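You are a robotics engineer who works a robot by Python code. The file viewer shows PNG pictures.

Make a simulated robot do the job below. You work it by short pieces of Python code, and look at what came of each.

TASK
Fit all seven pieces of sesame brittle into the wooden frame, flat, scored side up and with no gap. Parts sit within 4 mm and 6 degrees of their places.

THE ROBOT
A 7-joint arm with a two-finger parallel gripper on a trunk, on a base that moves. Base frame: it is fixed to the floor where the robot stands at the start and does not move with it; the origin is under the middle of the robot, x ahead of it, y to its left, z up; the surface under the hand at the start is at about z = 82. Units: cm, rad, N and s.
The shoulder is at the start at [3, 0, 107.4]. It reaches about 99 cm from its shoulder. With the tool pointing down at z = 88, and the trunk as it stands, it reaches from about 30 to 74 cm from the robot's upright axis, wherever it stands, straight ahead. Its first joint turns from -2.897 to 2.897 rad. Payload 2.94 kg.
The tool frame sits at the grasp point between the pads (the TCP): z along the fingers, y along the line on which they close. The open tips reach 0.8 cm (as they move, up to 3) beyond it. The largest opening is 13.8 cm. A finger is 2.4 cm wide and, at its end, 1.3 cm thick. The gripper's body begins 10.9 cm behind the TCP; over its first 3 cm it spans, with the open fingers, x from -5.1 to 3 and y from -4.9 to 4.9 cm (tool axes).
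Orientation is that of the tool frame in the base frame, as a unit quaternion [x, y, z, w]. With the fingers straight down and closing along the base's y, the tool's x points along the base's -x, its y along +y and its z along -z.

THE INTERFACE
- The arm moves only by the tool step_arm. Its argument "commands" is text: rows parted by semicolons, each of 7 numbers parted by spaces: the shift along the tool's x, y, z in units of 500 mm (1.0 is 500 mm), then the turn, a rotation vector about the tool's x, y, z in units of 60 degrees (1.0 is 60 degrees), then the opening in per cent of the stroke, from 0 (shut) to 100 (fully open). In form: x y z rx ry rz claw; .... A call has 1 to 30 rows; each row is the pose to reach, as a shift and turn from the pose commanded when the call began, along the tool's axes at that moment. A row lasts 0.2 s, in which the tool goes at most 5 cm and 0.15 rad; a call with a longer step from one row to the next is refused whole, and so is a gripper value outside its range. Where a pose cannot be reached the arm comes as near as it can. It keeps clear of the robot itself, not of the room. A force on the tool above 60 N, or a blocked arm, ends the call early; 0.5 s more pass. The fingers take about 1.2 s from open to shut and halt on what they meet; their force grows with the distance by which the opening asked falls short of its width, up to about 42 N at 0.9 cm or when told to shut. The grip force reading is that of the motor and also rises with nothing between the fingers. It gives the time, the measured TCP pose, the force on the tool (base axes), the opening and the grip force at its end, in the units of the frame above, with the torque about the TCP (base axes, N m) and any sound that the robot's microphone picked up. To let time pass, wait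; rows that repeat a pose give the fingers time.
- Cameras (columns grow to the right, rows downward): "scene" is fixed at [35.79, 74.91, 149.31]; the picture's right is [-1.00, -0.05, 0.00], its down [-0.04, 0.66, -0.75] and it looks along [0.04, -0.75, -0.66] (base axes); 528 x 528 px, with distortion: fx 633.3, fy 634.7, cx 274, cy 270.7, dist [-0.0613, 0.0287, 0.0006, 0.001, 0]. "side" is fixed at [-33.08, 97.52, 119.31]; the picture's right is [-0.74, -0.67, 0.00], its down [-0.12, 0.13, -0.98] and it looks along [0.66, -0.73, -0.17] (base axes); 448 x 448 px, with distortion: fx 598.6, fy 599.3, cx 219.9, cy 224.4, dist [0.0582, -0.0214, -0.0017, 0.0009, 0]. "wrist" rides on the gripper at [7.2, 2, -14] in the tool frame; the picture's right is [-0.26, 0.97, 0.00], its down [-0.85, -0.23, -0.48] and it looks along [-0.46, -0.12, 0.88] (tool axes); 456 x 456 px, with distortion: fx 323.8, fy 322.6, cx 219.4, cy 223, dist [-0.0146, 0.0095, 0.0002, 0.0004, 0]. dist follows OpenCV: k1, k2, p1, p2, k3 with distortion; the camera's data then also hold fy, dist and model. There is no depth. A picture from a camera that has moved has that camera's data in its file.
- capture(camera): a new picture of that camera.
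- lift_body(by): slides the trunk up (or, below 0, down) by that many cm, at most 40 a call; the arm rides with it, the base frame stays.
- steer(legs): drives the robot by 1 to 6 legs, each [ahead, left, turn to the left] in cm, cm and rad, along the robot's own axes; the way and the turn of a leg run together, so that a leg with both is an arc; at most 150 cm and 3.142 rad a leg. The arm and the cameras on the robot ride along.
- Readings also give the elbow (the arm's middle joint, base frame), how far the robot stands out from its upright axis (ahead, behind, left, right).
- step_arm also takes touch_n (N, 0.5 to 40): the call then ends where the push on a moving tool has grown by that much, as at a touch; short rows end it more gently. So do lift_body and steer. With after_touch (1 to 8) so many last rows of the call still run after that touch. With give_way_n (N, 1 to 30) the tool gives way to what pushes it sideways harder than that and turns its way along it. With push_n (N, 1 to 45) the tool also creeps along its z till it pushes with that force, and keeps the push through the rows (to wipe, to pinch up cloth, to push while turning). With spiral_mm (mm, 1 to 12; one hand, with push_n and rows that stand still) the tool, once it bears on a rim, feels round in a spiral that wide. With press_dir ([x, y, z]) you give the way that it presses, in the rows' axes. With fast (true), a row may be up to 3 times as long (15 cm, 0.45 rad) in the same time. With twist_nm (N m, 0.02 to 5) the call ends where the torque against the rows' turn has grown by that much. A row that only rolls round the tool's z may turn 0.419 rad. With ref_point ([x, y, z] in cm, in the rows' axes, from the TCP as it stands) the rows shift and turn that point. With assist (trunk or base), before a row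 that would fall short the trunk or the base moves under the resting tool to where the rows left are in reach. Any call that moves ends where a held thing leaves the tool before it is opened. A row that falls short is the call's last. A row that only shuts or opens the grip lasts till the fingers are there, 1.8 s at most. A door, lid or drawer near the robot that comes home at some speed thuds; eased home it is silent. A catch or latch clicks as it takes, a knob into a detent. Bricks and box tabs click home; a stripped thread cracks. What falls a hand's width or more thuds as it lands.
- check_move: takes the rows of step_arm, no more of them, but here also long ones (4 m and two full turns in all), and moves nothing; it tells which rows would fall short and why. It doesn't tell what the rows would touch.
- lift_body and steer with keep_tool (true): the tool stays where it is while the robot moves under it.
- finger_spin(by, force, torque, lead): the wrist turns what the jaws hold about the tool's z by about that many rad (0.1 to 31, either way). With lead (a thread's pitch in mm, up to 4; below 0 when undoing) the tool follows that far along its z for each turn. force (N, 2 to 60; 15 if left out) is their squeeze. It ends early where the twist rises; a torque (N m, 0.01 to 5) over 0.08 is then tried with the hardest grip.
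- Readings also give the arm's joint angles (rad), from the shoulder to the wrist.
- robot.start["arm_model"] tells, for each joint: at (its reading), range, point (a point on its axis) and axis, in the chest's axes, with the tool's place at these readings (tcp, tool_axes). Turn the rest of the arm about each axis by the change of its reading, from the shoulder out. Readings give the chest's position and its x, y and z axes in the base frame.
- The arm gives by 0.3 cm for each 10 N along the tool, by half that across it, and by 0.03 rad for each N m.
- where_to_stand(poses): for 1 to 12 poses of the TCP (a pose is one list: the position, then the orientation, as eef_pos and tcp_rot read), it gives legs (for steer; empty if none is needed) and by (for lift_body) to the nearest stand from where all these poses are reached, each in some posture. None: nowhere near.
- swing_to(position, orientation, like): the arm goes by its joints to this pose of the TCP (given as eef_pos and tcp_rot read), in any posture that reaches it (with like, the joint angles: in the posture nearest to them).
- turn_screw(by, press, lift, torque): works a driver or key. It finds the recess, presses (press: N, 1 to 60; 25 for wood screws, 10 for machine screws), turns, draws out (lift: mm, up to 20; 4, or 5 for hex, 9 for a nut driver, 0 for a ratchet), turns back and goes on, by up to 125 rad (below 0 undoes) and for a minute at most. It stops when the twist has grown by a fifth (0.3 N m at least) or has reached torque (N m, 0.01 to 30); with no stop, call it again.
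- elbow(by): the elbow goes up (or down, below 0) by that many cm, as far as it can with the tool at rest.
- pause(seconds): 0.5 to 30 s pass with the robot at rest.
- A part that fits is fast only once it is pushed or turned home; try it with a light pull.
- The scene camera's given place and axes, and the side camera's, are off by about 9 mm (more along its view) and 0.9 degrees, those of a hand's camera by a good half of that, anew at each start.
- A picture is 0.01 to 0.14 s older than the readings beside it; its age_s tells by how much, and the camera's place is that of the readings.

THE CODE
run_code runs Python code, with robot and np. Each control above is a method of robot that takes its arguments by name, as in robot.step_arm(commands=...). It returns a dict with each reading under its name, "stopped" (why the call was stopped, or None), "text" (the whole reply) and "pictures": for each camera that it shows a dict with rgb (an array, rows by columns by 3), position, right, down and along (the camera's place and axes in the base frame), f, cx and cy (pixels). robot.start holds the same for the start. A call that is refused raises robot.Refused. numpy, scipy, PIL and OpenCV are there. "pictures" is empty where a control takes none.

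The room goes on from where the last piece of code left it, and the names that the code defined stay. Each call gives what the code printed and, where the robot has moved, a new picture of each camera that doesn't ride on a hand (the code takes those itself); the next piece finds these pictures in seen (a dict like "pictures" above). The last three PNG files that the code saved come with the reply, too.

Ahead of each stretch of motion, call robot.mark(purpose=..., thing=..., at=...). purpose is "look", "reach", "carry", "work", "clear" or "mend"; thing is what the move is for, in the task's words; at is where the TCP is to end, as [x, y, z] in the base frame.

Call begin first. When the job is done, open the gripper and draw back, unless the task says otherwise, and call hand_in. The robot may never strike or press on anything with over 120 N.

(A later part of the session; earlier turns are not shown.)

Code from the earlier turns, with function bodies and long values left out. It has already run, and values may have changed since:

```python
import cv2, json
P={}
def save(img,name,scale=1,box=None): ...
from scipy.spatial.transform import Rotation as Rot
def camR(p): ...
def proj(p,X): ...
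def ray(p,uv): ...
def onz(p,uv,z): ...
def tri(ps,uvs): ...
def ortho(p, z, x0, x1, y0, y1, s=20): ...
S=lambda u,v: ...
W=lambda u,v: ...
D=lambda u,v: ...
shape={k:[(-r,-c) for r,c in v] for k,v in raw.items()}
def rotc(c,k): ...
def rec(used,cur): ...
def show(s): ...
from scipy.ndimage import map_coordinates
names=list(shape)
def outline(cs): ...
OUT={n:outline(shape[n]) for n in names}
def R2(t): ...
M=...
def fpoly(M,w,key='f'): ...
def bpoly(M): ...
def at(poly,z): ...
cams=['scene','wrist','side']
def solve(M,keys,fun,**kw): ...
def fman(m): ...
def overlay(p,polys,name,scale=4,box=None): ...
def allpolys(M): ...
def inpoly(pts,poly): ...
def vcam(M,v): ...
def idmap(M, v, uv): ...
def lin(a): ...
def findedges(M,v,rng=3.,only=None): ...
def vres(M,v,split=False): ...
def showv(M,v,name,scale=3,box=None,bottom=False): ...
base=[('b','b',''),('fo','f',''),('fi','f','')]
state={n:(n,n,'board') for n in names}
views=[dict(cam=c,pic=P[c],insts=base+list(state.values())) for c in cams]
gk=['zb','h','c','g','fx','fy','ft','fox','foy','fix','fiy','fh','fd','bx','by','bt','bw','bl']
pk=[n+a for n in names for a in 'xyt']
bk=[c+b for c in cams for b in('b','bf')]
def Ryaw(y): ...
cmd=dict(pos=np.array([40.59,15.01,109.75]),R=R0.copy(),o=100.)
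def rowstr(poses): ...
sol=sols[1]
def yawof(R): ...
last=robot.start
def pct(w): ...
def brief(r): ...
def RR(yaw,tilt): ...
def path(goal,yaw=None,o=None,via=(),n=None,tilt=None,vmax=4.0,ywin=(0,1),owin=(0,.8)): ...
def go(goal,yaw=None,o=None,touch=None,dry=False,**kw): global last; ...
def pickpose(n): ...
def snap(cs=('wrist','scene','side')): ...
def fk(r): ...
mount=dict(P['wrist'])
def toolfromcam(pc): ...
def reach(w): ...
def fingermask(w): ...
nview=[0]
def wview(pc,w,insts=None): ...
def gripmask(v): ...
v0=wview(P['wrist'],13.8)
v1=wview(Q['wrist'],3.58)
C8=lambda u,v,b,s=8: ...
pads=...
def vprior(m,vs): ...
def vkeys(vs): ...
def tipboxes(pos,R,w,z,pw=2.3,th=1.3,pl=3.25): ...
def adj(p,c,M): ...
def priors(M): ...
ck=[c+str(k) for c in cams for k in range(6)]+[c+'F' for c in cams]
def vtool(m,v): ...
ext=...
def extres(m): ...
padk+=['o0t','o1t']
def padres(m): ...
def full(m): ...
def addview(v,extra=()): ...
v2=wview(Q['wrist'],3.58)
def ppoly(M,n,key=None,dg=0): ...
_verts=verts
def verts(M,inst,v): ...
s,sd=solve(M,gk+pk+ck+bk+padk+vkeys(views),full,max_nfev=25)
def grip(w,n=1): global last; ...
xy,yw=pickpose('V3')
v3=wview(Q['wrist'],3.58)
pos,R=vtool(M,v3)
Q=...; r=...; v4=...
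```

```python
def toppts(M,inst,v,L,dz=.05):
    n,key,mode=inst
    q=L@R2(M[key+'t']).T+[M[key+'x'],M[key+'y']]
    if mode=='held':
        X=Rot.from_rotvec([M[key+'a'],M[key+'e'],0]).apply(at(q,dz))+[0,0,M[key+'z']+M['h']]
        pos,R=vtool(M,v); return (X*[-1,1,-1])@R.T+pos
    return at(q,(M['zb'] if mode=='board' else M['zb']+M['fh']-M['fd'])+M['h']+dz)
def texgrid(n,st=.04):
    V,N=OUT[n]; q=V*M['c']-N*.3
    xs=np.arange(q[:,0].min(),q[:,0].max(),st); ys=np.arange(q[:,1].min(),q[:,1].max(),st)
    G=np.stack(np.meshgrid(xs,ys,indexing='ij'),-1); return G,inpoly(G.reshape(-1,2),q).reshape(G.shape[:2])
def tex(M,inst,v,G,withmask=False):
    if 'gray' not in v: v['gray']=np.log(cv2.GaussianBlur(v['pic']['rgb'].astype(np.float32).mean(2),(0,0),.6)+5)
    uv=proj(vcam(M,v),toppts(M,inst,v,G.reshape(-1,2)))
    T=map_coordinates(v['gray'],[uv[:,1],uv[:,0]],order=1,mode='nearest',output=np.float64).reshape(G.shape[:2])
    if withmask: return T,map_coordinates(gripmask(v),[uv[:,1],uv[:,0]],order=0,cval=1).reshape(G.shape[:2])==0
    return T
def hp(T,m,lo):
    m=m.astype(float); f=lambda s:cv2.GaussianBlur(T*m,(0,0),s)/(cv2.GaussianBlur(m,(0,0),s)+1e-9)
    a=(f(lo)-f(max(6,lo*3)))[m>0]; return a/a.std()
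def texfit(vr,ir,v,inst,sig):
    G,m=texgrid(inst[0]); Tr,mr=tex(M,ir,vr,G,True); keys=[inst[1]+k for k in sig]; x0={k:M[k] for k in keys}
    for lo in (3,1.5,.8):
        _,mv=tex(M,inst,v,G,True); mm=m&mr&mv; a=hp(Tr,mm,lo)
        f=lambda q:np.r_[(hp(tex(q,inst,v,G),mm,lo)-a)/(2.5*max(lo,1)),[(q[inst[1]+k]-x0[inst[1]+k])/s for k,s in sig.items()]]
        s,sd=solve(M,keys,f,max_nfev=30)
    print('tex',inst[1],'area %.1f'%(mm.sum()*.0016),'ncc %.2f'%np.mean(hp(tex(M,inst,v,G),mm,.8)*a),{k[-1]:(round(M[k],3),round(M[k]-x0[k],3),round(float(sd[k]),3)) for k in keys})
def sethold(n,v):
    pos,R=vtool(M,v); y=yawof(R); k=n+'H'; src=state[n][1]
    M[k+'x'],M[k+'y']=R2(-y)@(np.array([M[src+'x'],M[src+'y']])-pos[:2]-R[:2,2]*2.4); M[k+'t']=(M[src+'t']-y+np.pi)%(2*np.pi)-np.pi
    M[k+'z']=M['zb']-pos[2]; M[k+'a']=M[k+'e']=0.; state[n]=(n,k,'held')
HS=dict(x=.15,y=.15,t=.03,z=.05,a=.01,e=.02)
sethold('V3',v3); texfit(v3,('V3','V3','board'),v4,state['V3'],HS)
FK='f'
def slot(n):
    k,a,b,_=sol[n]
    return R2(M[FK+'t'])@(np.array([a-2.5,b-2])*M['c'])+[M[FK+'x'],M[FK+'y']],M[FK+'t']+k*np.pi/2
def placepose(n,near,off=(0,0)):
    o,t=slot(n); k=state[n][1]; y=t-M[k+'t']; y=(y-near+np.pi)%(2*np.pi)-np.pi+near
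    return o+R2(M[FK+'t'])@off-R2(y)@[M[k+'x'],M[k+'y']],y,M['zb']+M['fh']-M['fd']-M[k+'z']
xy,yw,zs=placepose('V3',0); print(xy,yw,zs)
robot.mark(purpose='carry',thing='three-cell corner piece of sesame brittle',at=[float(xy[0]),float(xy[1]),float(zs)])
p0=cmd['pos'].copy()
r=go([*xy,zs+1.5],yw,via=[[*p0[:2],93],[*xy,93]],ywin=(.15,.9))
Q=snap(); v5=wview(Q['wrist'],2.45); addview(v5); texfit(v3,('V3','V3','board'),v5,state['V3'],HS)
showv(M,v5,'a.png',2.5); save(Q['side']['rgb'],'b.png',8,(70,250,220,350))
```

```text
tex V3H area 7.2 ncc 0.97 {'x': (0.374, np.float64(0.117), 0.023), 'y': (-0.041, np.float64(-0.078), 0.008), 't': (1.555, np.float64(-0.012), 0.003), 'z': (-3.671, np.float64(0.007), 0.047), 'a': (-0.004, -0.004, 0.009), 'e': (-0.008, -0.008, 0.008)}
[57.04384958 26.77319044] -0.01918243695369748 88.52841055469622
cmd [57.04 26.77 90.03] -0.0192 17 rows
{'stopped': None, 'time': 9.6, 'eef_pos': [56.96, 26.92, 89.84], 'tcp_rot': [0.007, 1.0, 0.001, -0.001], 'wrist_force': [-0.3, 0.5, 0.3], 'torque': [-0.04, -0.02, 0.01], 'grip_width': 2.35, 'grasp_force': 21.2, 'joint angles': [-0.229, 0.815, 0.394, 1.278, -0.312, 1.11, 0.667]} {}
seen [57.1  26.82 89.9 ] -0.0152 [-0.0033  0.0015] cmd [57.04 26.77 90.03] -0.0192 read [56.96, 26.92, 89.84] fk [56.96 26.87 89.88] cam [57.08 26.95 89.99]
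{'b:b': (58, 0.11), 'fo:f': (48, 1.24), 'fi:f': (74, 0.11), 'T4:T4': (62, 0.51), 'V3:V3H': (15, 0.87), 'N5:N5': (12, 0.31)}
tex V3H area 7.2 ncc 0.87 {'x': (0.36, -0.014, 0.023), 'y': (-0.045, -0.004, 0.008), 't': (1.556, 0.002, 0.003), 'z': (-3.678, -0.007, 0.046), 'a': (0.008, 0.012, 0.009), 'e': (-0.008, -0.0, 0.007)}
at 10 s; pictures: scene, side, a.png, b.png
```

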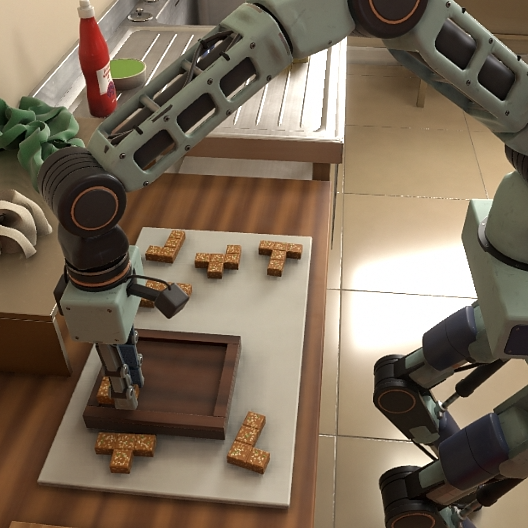

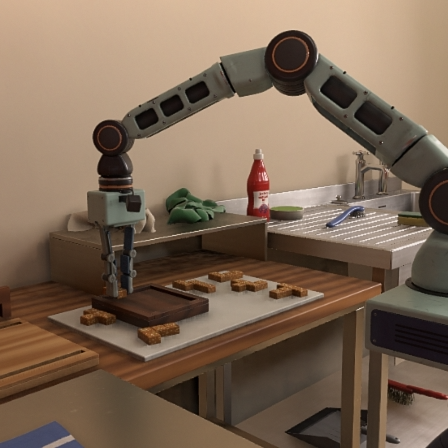

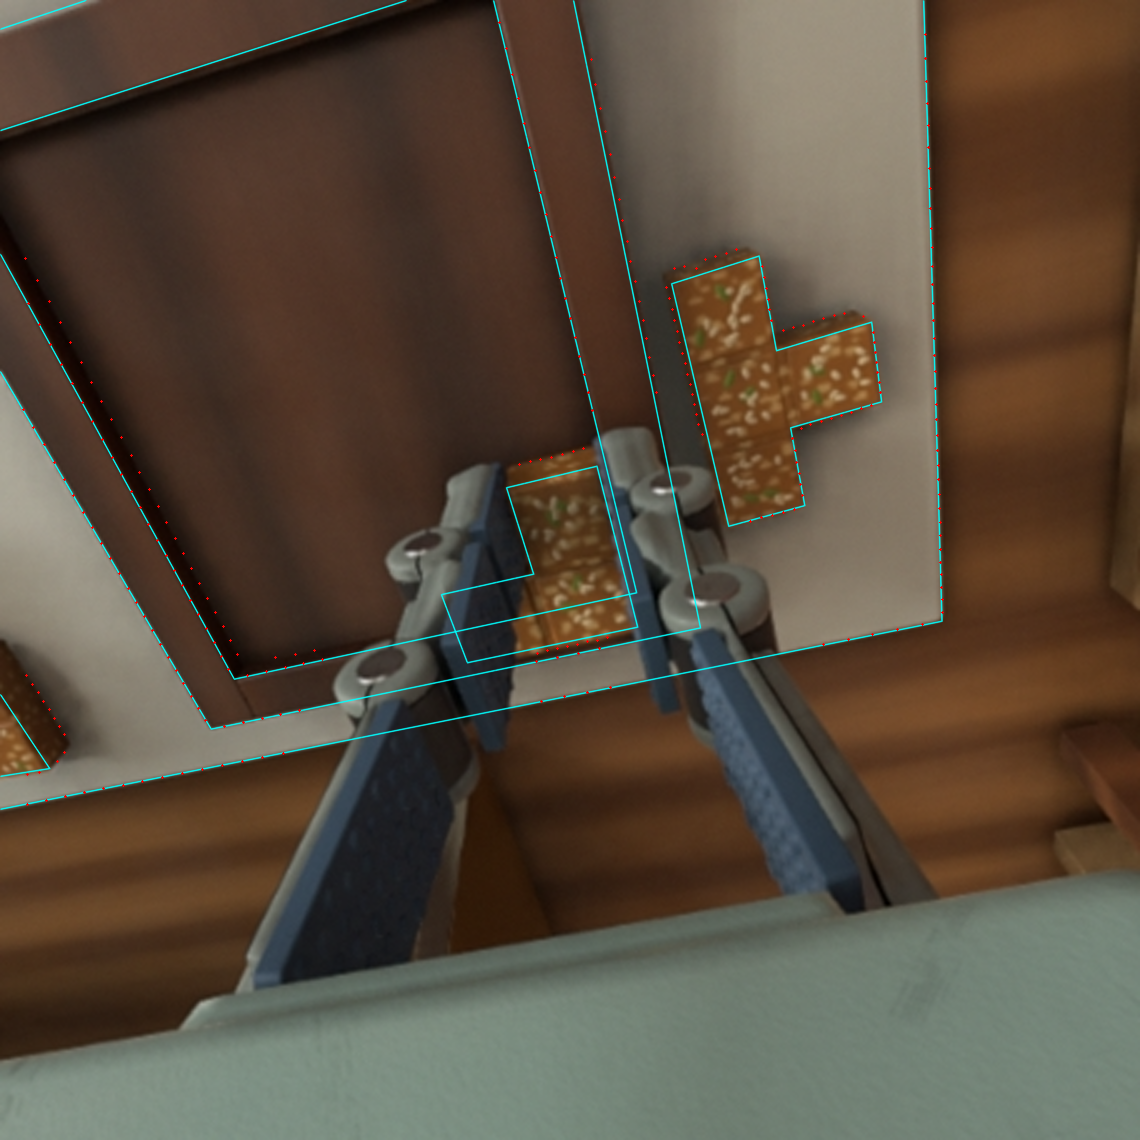

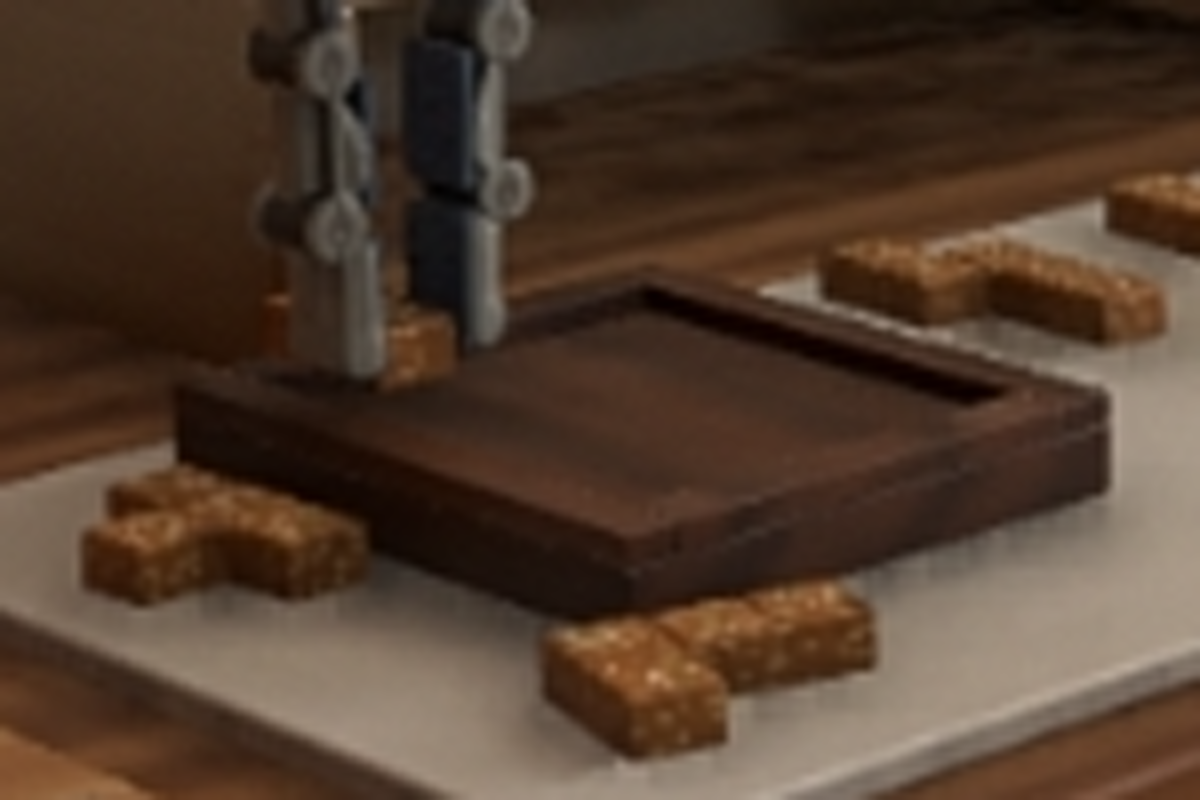

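```python
import time
def wview(pc,w,insts=None):
    i='w%d_'%nview[0]; nview[0]+=1
    for k in range(6): M[i+str(k)]=0.
    v=dict(cam='wrist',pic=pc,id=i,insts=insts or base+list(state.values()),mask=fingermask(w),w=w,cmd=dict(cmd),read={k:v for k,v in last.items() if k!='pictures'})
    blend(v); return v
def blend(v):
    pos,R=toolfromcam(v['pic']); v['pos']=pos; v['R']=R
    b=(pos+np.array(v['read']['eef_pos'])+fk(v['read'])[0]+v['cmd']['pos'])/4
    v['pic']=dict(v['pic']); v['pic']['position']=v['pic']['position']+b-pos
    d=camR(v['pic'])@(b-pos)
    for k in range(3): M[v['id']+str(k)]-=d[k]*('obs' in v)
for v in (v0,v1,v2,v3,v4,v5): blend(v)
def vprior(m,vs): return np.array([m[v['id']+str(k)]/(.05 if k<3 else .001) for v in vs if 'id' in v for k in range(6)])
def static(v): return [i[1] for i in v['insts'] if i[2]!='held']
def addview(v,extra=(),quiet=False):
    for rng in (5,2.5,2):
        findedges(M,v,rng,static(v)); solve(M,vkeys([v])+list(extra),lambda m:np.r_[vres(m,v),vprior(m,[v])/(4 if rng>3 else 1)])
    pos,R=vtool(M,v)
    print('seen',np.round(pos,2),round(yawof(R),4),np.round(R[:2,2],4),'cmd',np.round(v['cmd']['pos'],2),round(v['cmd']['yaw'],4),'read',v['read']['eef_pos'],'fk',np.round(fk(v['read'])[0],2),'cam',np.round(v['pos'],2)); print(vres(M,v,True))
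views+=[v3,v5]
for v in views: findedges(M,v,1.8,static(v))
t0=time.time()
s,sd=solve(M,gk+pk+ck+bk+padk+vkeys(views),full,max_nfev=15); print(time.time()-t0)
for k in gk+ck+bk+padk: print(k,round(M[k],4),round(sd[k],4),end=' | ')
print()
for v in (v0,v1,v2,v3,v5): print(np.round(vtool(M,v)[0],2),np.round(v['cmd']['pos'],2),vres(M,v,True))
state['V3']=('V3','V3','board'); sethold('V3',v3)
texfit(v3,('V3','V3','board'),v4,state['V3'],dict(x=1,y=1,t=.1,z=1,a=.01,e=.1))
texfit(v3,('V3','V3','board'),v5,state['V3'],HS)
print(placepose('V3',0))
showv(M,v5,'a.png',9,(165,160,295,290),True)
```

```text
7.840975284576416
zb 82.9392 0.0678 | h 1.2755 0.011 | c 2.4128 0.0035 | g 0.1328 0.0072 | fx 53.5624 0.0292 | fy 22.0762 0.0292 | ft -0.0346 0.0016 | fox 17.7964 0.0222 | foy 15.2666 0.0229 | fix 14.5924 0.0147 | fiy 12.1781 0.0133 | fh 2.6817 0.0104 | fd 0.7552 0.0137 | bx 50.782 0.0396 | by 12.5891 0.0378 | bt -0.0354 0.0016 | bl 49.8889 0.0435 | g2 -0.0203 0.0092 | scene0 -0.1185 0.1058 | scene1 -0.4258 0.0884 | scene2 -0.2041 0.2485 | scene3 -0.0111 0.0008 | scene4 0.0064 0.0014 | scene5 0.0033 0.0011 | wrist0 -0.091 0.0215 | wrist1 0.2147 0.0331 | wrist2 -1.0723 0.0844 | wrist3 0.0064 0.0009 | wrist4 0.0073 0.001 | wrist5 -0.0024 0.0013 | side0 0.524 0.2345 | side1 -0.1622 0.1478 | side2 -0.4195 0.494 | side3 -0.008 0.0011 | side4 -0.0008 0.002 | side5 -0.006 0.001 | sceneF -0.0047 0.003 | wristF -0.0054 0.0019 | sideF -0.0025 0.0043 | sceneb 0.3454 0.0428 | scenebf -0.1352 0.0614 | wristb 0.3284 0.0558 | wristbf -0.1993 0.0733 | sideb 0.3368 0.0484 | sidebf -0.1317 0.1107 | o0 13.8941 0.0493 | r0 0.813 0.0494 | o1 3.7089 0.0372 | r1 2.9696 0.0632 | pw 2.3607 0.0235 | pl 3.2417 0.0397 | o0t 0.1359 0.0289 | o1t 0.1297 0.0303 | 
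[ 40.55  14.95 109.77] [ 40.59  15.01 109.75] {'b:b': (60, 0.08), 'fo:f': (45, 0.36), 'fi:f': (26, 0.14), 'V3:V3': (11, 0.25), 'La:La': (40, 0.26), 'N5:N5': (27, 0.23), 'Lb:Lb': (15, 0.17), 'F5:F5': (27, 0.19), 'T5:T5': (37, 0.35)}
[50.97 35.24 91.97] [51.05 35.29 92.  ] {'b:b': (34, 0.09), 'fo:f': (37, 0.11), 'fi:f': (48, 0.18), 'T4:T4': (36, 0.38), 'V3:V3': (34, 0.38), 'La:La': (22, 0.11)}
[50.98 35.18 88.23] [50.86 35.23 88.2 ] {'b:b': (12, 0.08), 'fo:f': (30, 0.17), 'fi:f': (42, 0.17), 'T4:T4': (38, 0.4), 'V3:V3': (37, 0.31), 'La:La': (24, 0.17)}
[50.71 35.24 86.61] [50.77 35.26 86.6 ] {'b:b': (12, 0.13), 'fo:f': (16, 0.31), 'fi:f': (42, 0.19), 'T4:T4': (42, 0.59), 'V3:V3': (34, 0.35), 'La:La': (27, 0.24)}
[57.05 26.85 89.9 ] [57.04 26.77 90.03] {'b:b': (58, 0.07), 'fo:f': (39, 0.69), 'fi:f': (74, 0.08), 'T4:T4': (62, 0.43), 'N5:N5': (12, 0.16)}
tex V3H area 7.3 ncc 0.97 {'x': (0.401, np.float64(0.144), 0.084), 'y': (-0.064, np.float64(-0.085), 0.022), 't': (1.555, np.float64(-0.013), 0.003), 'z': (-3.723, np.float64(-0.052), 0.181), 'a': (-0.004, -0.004, 0.009), 'e': (-0.013, -0.013, 0.018)}
tex V3H area 7.3 ncc 0.87 {'x': (0.381, -0.021, 0.023), 'y': (-0.067, -0.003, 0.008), 't': (1.557, 0.002, 0.003), 'z': (-3.724, -0.001, 0.047), 'a': (0.008, 0.012, 0.009), 'e': (-0.015, -0.002, 0.007)}
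(array([56.96695419, 26.84819749]), -0.020841624523592728, 88.5899656498393)
at 10 s; pictures: a.png
```

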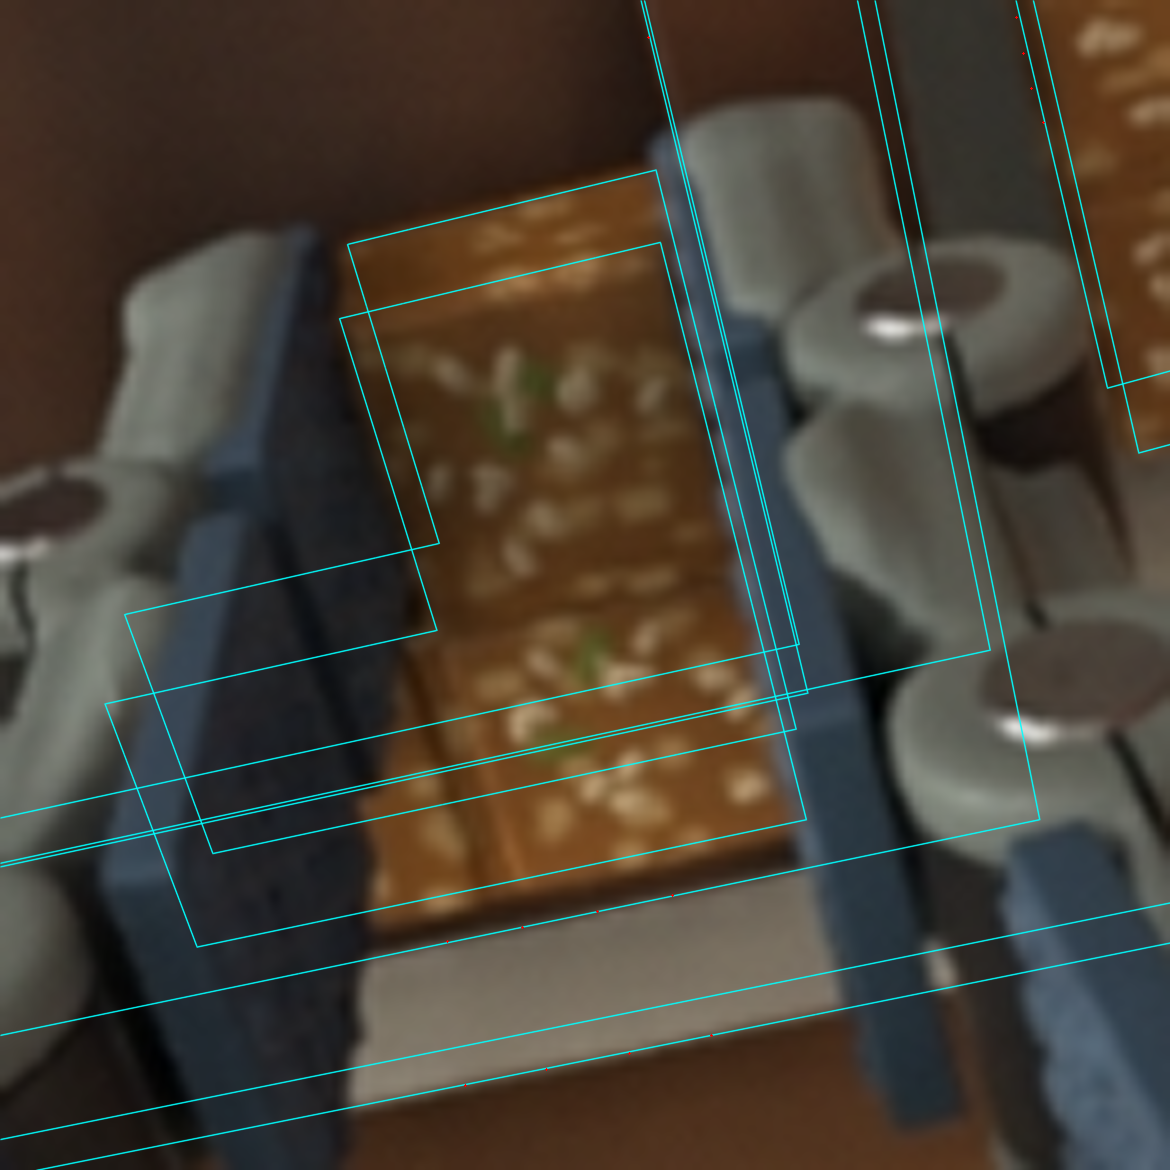

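```python
save(v5['pic']['rgb'],'a.png',9,(255,90,365,220))
showv(M,v5,'b.png',9,(255,90,365,220),True)
save(v4['pic']['rgb'],'c.png',9,(60,235,180,350))
```

```text
at 10 s; pictures: a.png, b.png, c.png
```

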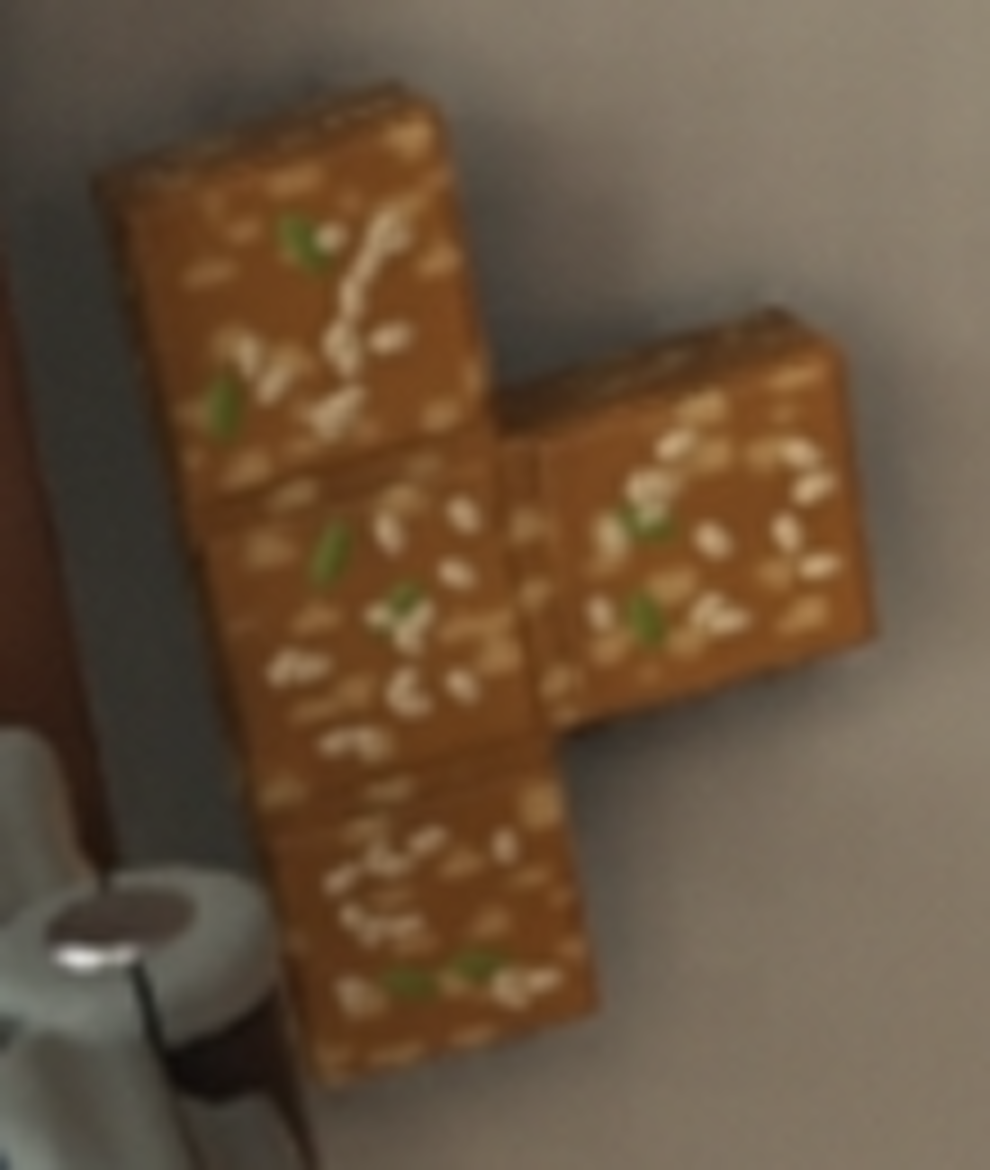

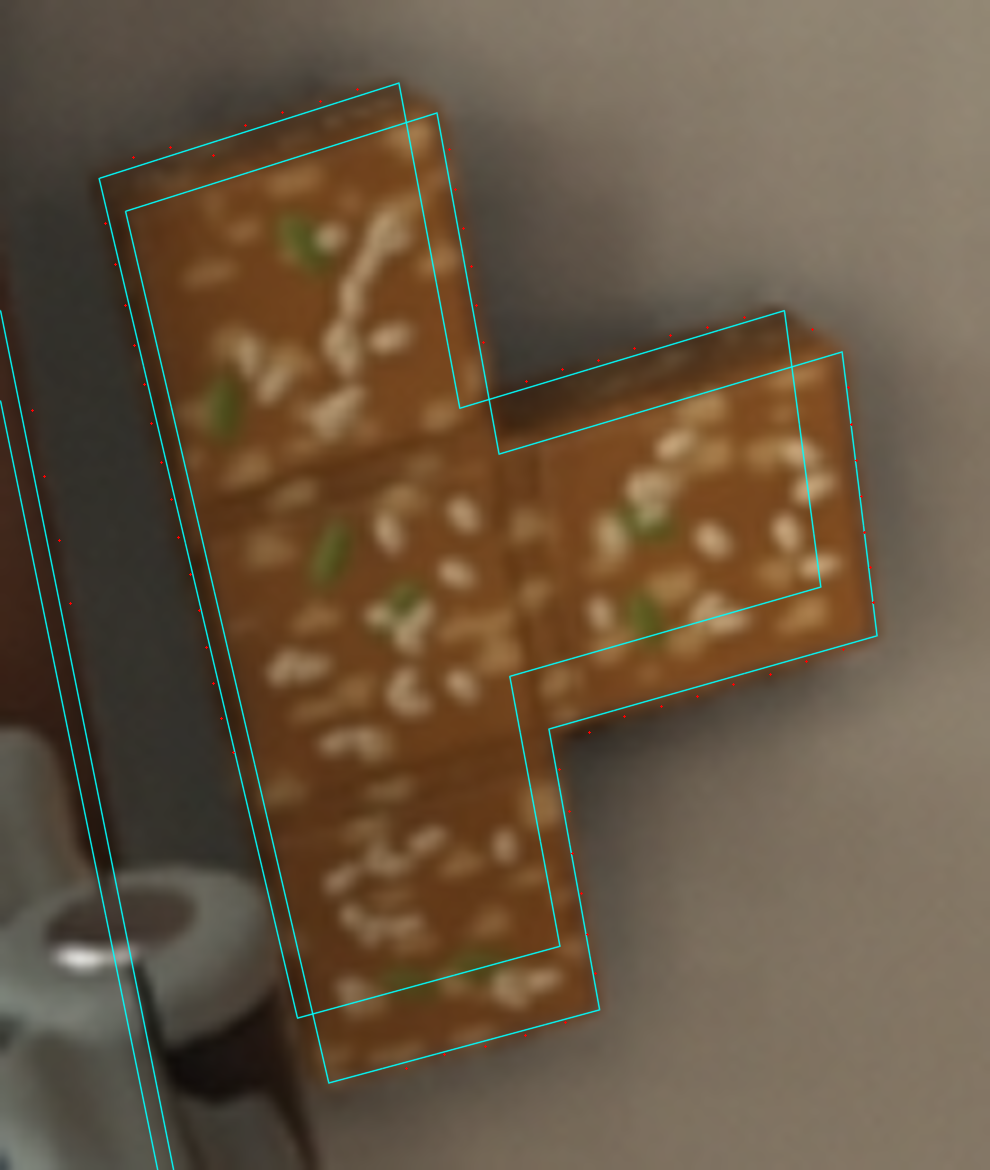

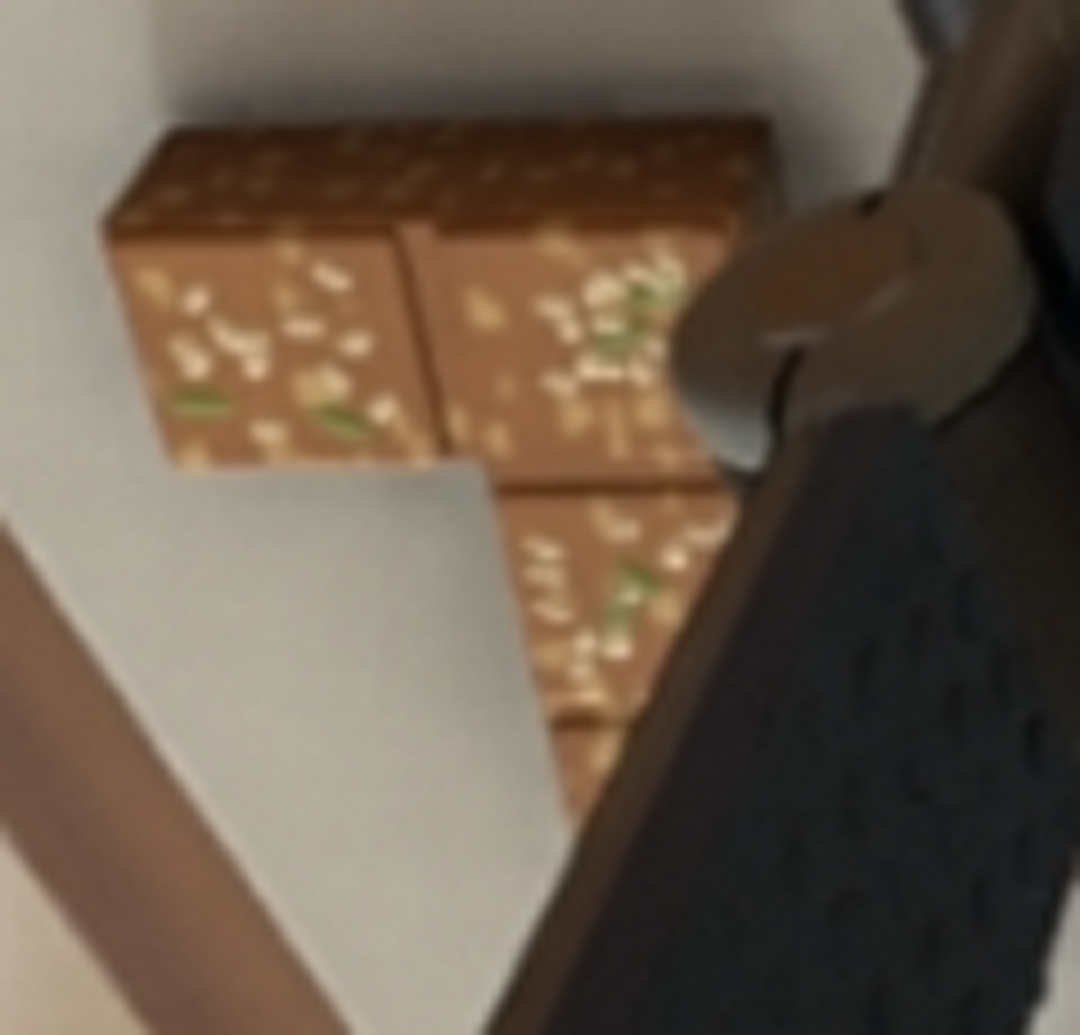

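```python
for c in cams: M[c+'b']=0.
bk=[c+'bf' for c in cams]
s,sd=solve(M,gk+pk+ck+bk+padk+vkeys(views),full,max_nfev=15)
for k in gk+ck[6:12]+['r1']: print(k,round(M[k],4),round(sd[k],4),end=' | ')
print()
state['V3']=('V3','V3','board'); sethold('V3',v3); M['V3Hz']+=.04
texfit(v3,('V3','V3','board'),v5,state['V3'],dict(x=.5,y=.5,t=.05,z=.04,a=.006,e=.02))
def err(n,v,off=(0,0),near=None):
    pos,R=vtool(M,v); xy,yw,zs=placepose(n,cmd['yaw'] if near is None else near,off)
    d=xy-(pos[:2]+R[:2,2]*3.6); dy=(yw-yawof(R)+np.pi)%(2*np.pi)-np.pi
    print('to go',np.round(d,3),round(dy,4),'dz',round(zs-pos[2],2)); return d,dy,zs-pos[2]
d,dy,dz=err('V3',v5)
r=go(cmd['pos']+[*d,dz+.9],cmd['yaw']+dy,n=3,touch=4)
Q=snap(['wrist']); v6=wview(Q['wrist'],2.45); addview(v6); texfit(v3,('V3','V3','board'),v6,state['V3'],HS); d,dy,dz=err('V3',v6)
```

```text
zb 82.9418 0.0678 | h 1.3292 0.0095 | c 2.4124 0.0035 | g 0.1132 0.0062 | fx 53.564 0.0292 | fy 22.0903 0.0292 | ft -0.0348 0.0016 | fox 17.7983 0.0228 | foy 15.2493 0.0234 | fix 14.5851 0.0149 | fiy 12.1638 0.0134 | fh 2.7059 0.0102 | fd 0.7591 0.0138 | bx 50.7761 0.0396 | by 12.6451 0.0372 | bt -0.0358 0.0016 | bl 49.808 0.0422 | g2 -0.0213 0.0093 | wrist0 -0.1076 0.0215 | wrist1 0.2126 0.0331 | wrist2 -1.1552 0.0839 | wrist3 0.0065 0.0009 | wrist4 0.0065 0.001 | wrist5 -0.0025 0.0013 | r1 2.9658 0.0632 | 
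tex V3H area 7.2 ncc 0.87 {'x': (0.324, np.float64(0.081), 0.019), 'y': (-0.054, np.float64(-0.076), 0.007), 't': (1.557, np.float64(-0.011), 0.003), 'z': (-3.639, np.float64(-0.002), 0.038), 'a': (0.005, 0.005, 0.006), 'e': (-0.007, -0.007, 0.007)}
to go [-0.025 -0.015] -0.0053 dz -1.37
cmd [57.02 26.76 89.56] -0.0245 3 rows
{'stopped': None, 'time': 10.5, 'eef_pos': [56.92, 26.87, 89.49], 'tcp_rot': [0.013, 1.0, 0.001, 0.0], 'wrist_force': [-0.8, -0.4, -1.1], 'torque': [0.03, 0.03, -0.02], 'grip_width': 2.35, 'grasp_force': 20.9, 'joint angles': [-0.23, 0.819, 0.389, 1.281, -0.312, 1.1, 0.675]} {}
seen [57.08 26.84 89.44] -0.0248 [-0.0022  0.003 ] cmd [57.02 26.76 89.56] -0.0245 read [56.92, 26.87, 89.49] fk [57.07 26.79 89.5 ] cam [57.16 26.87 89.57]
{'b:b': (59, 0.09), 'fo:f': (49, 1.1), 'fi:f': (73, 0.08), 'T4:T4': (66, 0.33), 'N5:N5': (12, 0.11)}
tex V3H area 7.4 ncc 0.87 {'x': (0.326, 0.002, 0.023), 'y': (-0.057, -0.002, 0.008), 't': (1.558, 0.001, 0.003), 'z': (-3.645, -0.006, 0.046), 'a': (0.014, 0.01, 0.009), 'e': (-0.009, -0.002, 0.007)}
to go [-0.05   0.001] 0.0025 dz -0.9
at 11 s; pictures: scene, side
```

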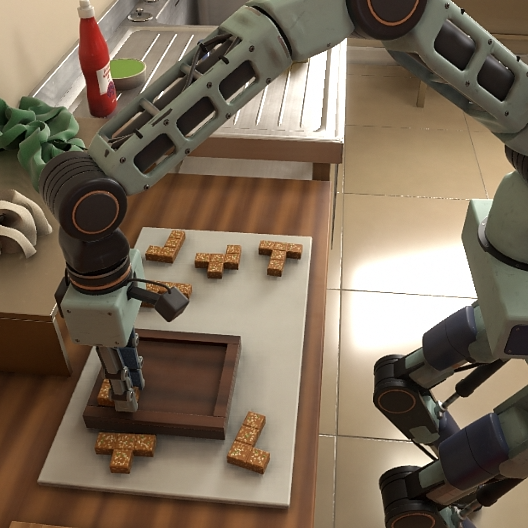

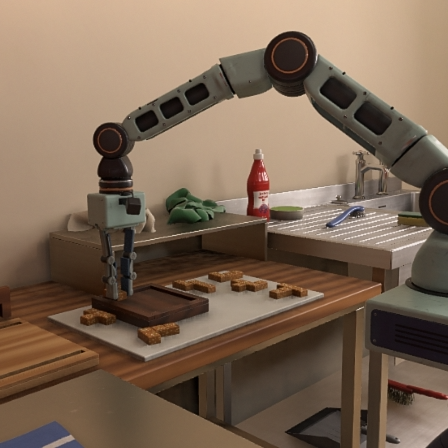

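```python
r=go(cmd['pos']+[*d,dz],cmd['yaw'],n=6,touch=4)
Q=snap(); v7=wview(Q['wrist'],2.45); addview(v7); texfit(v3,('V3','V3','board'),v7,state['V3'],dict(x=.15,y=.15,t=.03,z=.1,a=.01,e=.1)); d,dy,dz=err('V3',v7)
showv(M,v7,'a.png',6,(130,130,330,320)); save(Q['side']['rgb'],'b.png',8,(70,250,220,350))
```

```text
cmd [56.97 26.76 88.65] -0.0245 6 rows
{'stopped': None, 'time': 12.0, 'eef_pos': [57.07, 26.57, 88.66], 'tcp_rot': [0.013, 1.0, 0.001, 0.001], 'wrist_force': [1.2, -0.3, 0.9], 'torque': [0.01, -0.01, 0.01], 'grip_width': 2.35, 'grasp_force': 20.6, 'joint angles': [-0.23, 0.826, 0.386, 1.293, -0.314, 1.08, 0.675]} {}
seen [57.07 26.72 88.69] -0.0248 [-0.0009  0.0032] cmd [56.97 26.76 88.65] -0.0245 read [57.07, 26.57, 88.66] fk [56.99 26.75 88.7 ] cam [57.12 26.7  88.69]
{'b:b': (59, 0.08), 'fo:f': (48, 1.05), 'fi:f': (72, 0.08), 'T4:T4': (69, 0.31), 'N5:N5': (9, 0.08)}
tex V3H area 7.4 ncc 0.87 {'x': (0.329, 0.003, 0.039), 'y': (-0.056, 0.001, 0.011), 't': (1.56, 0.001, 0.003), 'z': (-3.653, -0.008, 0.082), 'a': (0.021, 0.007, 0.009), 'e': (-0.012, -0.003, 0.01)}
to go [-0.051  0.12 ] 0.0012 dz -0.15
at 12 s; pictures: scene, side, a.png, b.png
```

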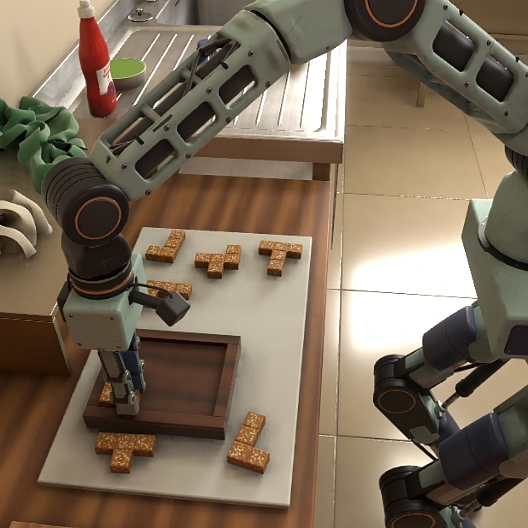

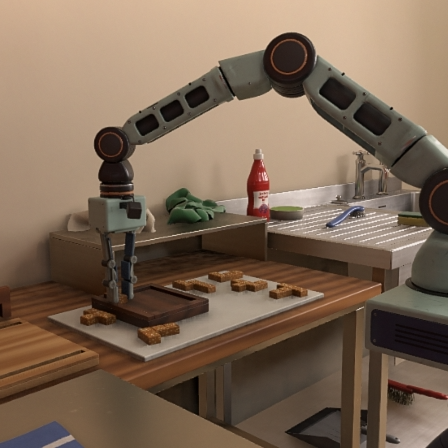

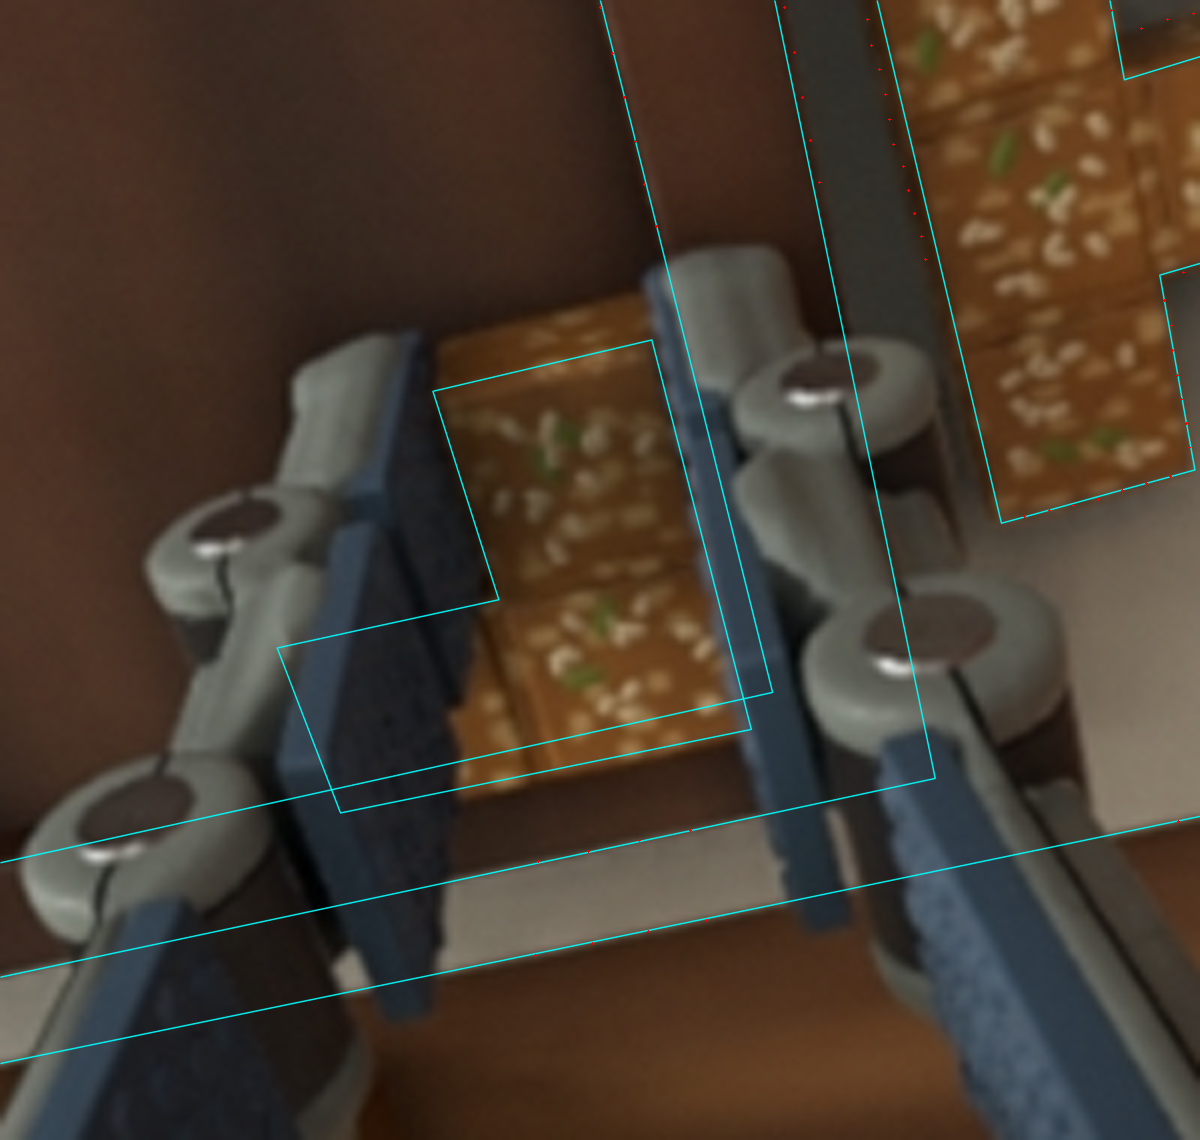

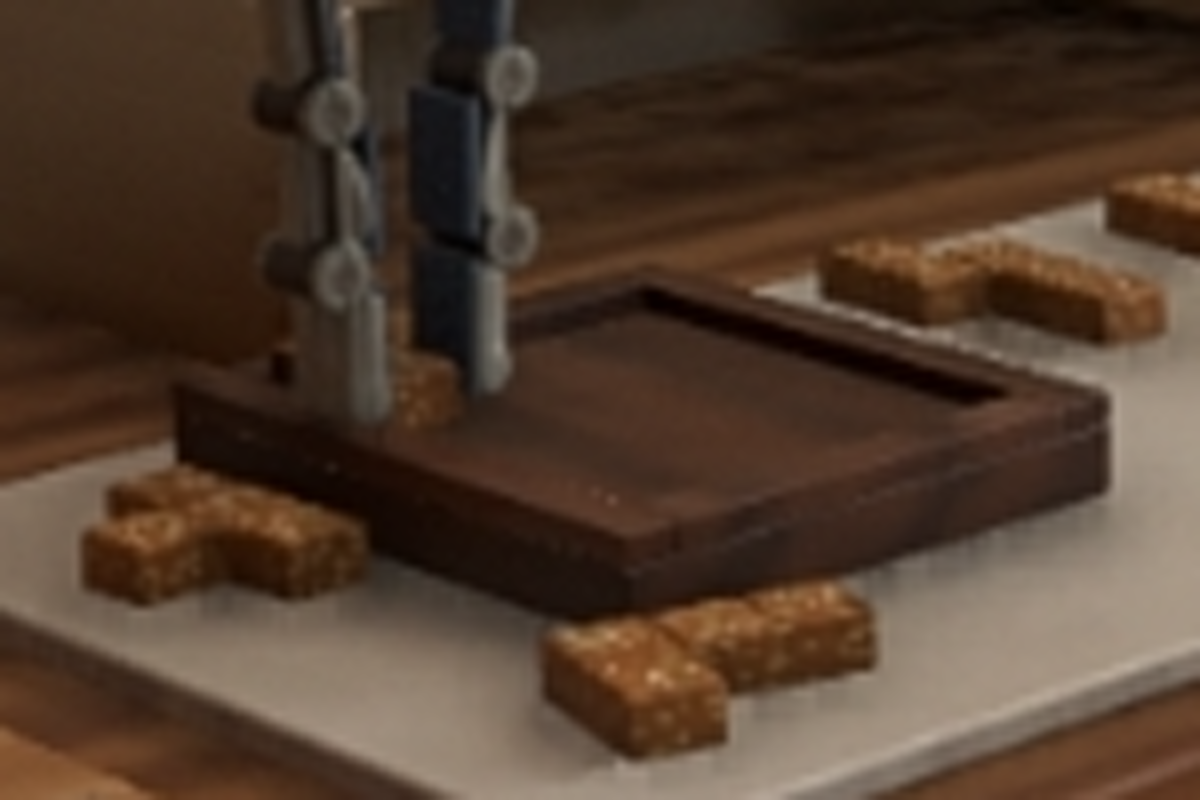

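```python
r=go(cmd['pos']+[0,.13,-.07],cmd['yaw'],n=2,touch=4)
Q=snap(['wrist']); v8=wview(Q['wrist'],2.45); addview(v8); d,dy,dz=err('V3',v8)
def setplaced(n,v):
    pos,R=vtool(M,v); y=yawof(R); k=state[n][1]; q=n+'P'
    M[q+'x'],M[q+'y']=pos[:2]+R[:2,2]*3.6+R2(y)@[M[k+'x'],M[k+'y']]; M[q+'t']=y+M[k+'t']; state[n]=(n,q,'frame')
def report():
    for n in names:
        if state[n][2]=='frame':
            o,t=slot(n); k=state[n][1]; c=np.mean(shape[n],0)*M['c']
            d=R2(-M[FK+'t'])@(R2(M[k+'t'])@c+[M[k+'x'],M[k+'y']]-R2(t)@c-o)
            print('  ',n,'off mm',np.round(d*10,1),'deg',round(np.degrees((M[k+'t']-t+np.pi)%(2*np.pi)-np.pi),2))
if np.abs(d).max()<.1:
    robot.mark(purpose='clear',thing='three-cell corner piece of sesame brittle',at=[float(cmd['pos'][0]),float(cmd['pos'][1]),92.])
    r=grip(3.2)
    setplaced('V3',v8)
    Q=snap(); v9=wview(Q['wrist'],3.3); addview(v9); texfit(v2,('V3','V3','board'),v9,state['V3'],dict(x=.3,y=.3,t=.05)); report()
    showv(M,v9,'a.png',6,(130,130,330,320)); save(Q['side']['rgb'],'b.png',8,(70,250,220,350))
```

```text
cmd [56.97 26.89 88.58] -0.0245 2 rows
{'stopped': None, 'time': 12.6, 'eef_pos': [56.95, 26.8, 88.67], 'tcp_rot': [0.013, 1.0, 0.001, 0.0], 'wrist_force': [-0.8, -0.4, 2.7], 'torque': [-0.01, 0.0, -0.05], 'grip_width': 2.35, 'grasp_force': 21.2, 'joint angles': [-0.232, 0.827, 0.386, 1.29, -0.314, 1.082, 0.677]} {}
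seen [57.04 26.8  88.7 ] -0.0251 [-0.0015  0.0025] cmd [56.97 26.89 88.58] -0.0245 read [56.95, 26.8, 88.67] fk [56.97 26.86 88.75] cam [57.04 26.86 88.78]
{'b:b': (59, 0.1), 'fo:f': (48, 1.02), 'fi:f': (72, 0.07), 'T4:T4': (69, 0.29), 'N5:N5': (9, 0.08)}
to go [-0.009  0.037] 0.0015 dz -0.15
{'stopped': None, 'time': 13.6, 'eef_pos': [56.9, 26.96, 88.75], 'tcp_rot': [0.013, 1.0, 0.002, 0.001], 'wrist_force': [-0.3, -1.1, 2.4], 'torque': [0.02, -0.02, 0.01], 'grip_width': 3.22, 'grasp_force': 0.1, 'joint angles': [-0.232, 0.827, 0.386, 1.292, -0.314, 1.08, 0.679]} {'mean force': [-0.05, -1.05, 2.11]}
seen [57.03 26.89 88.68] -0.0253 [-0.0004  0.0047] cmd [56.97 26.89 88.58] -0.0245 read [56.9, 26.96, 88.75] fk [56.95 26.87 88.69] cam [57.15 26.86 88.78]
{'b:b': (58, 0.11), 'fo:f': (49, 0.98), 'fi:f': (69, 0.09), 'T4:T4': (5, 1.22), 'V3:V3P': (20, 0.55), 'N5:N5': (8, 0.05)}
tex V3P area 9.1 ncc 0.91 {'x': (57.306, np.float64(-0.051), 0.004), 'y': (26.703, np.float64(-0.046), 0.005), 't': (1.55, np.float64(0.015), 0.003)}
   V3 off mm [-0.3 -0.6] deg 0.79
at 14 s; pictures: scene, side, a.png, b.png
```

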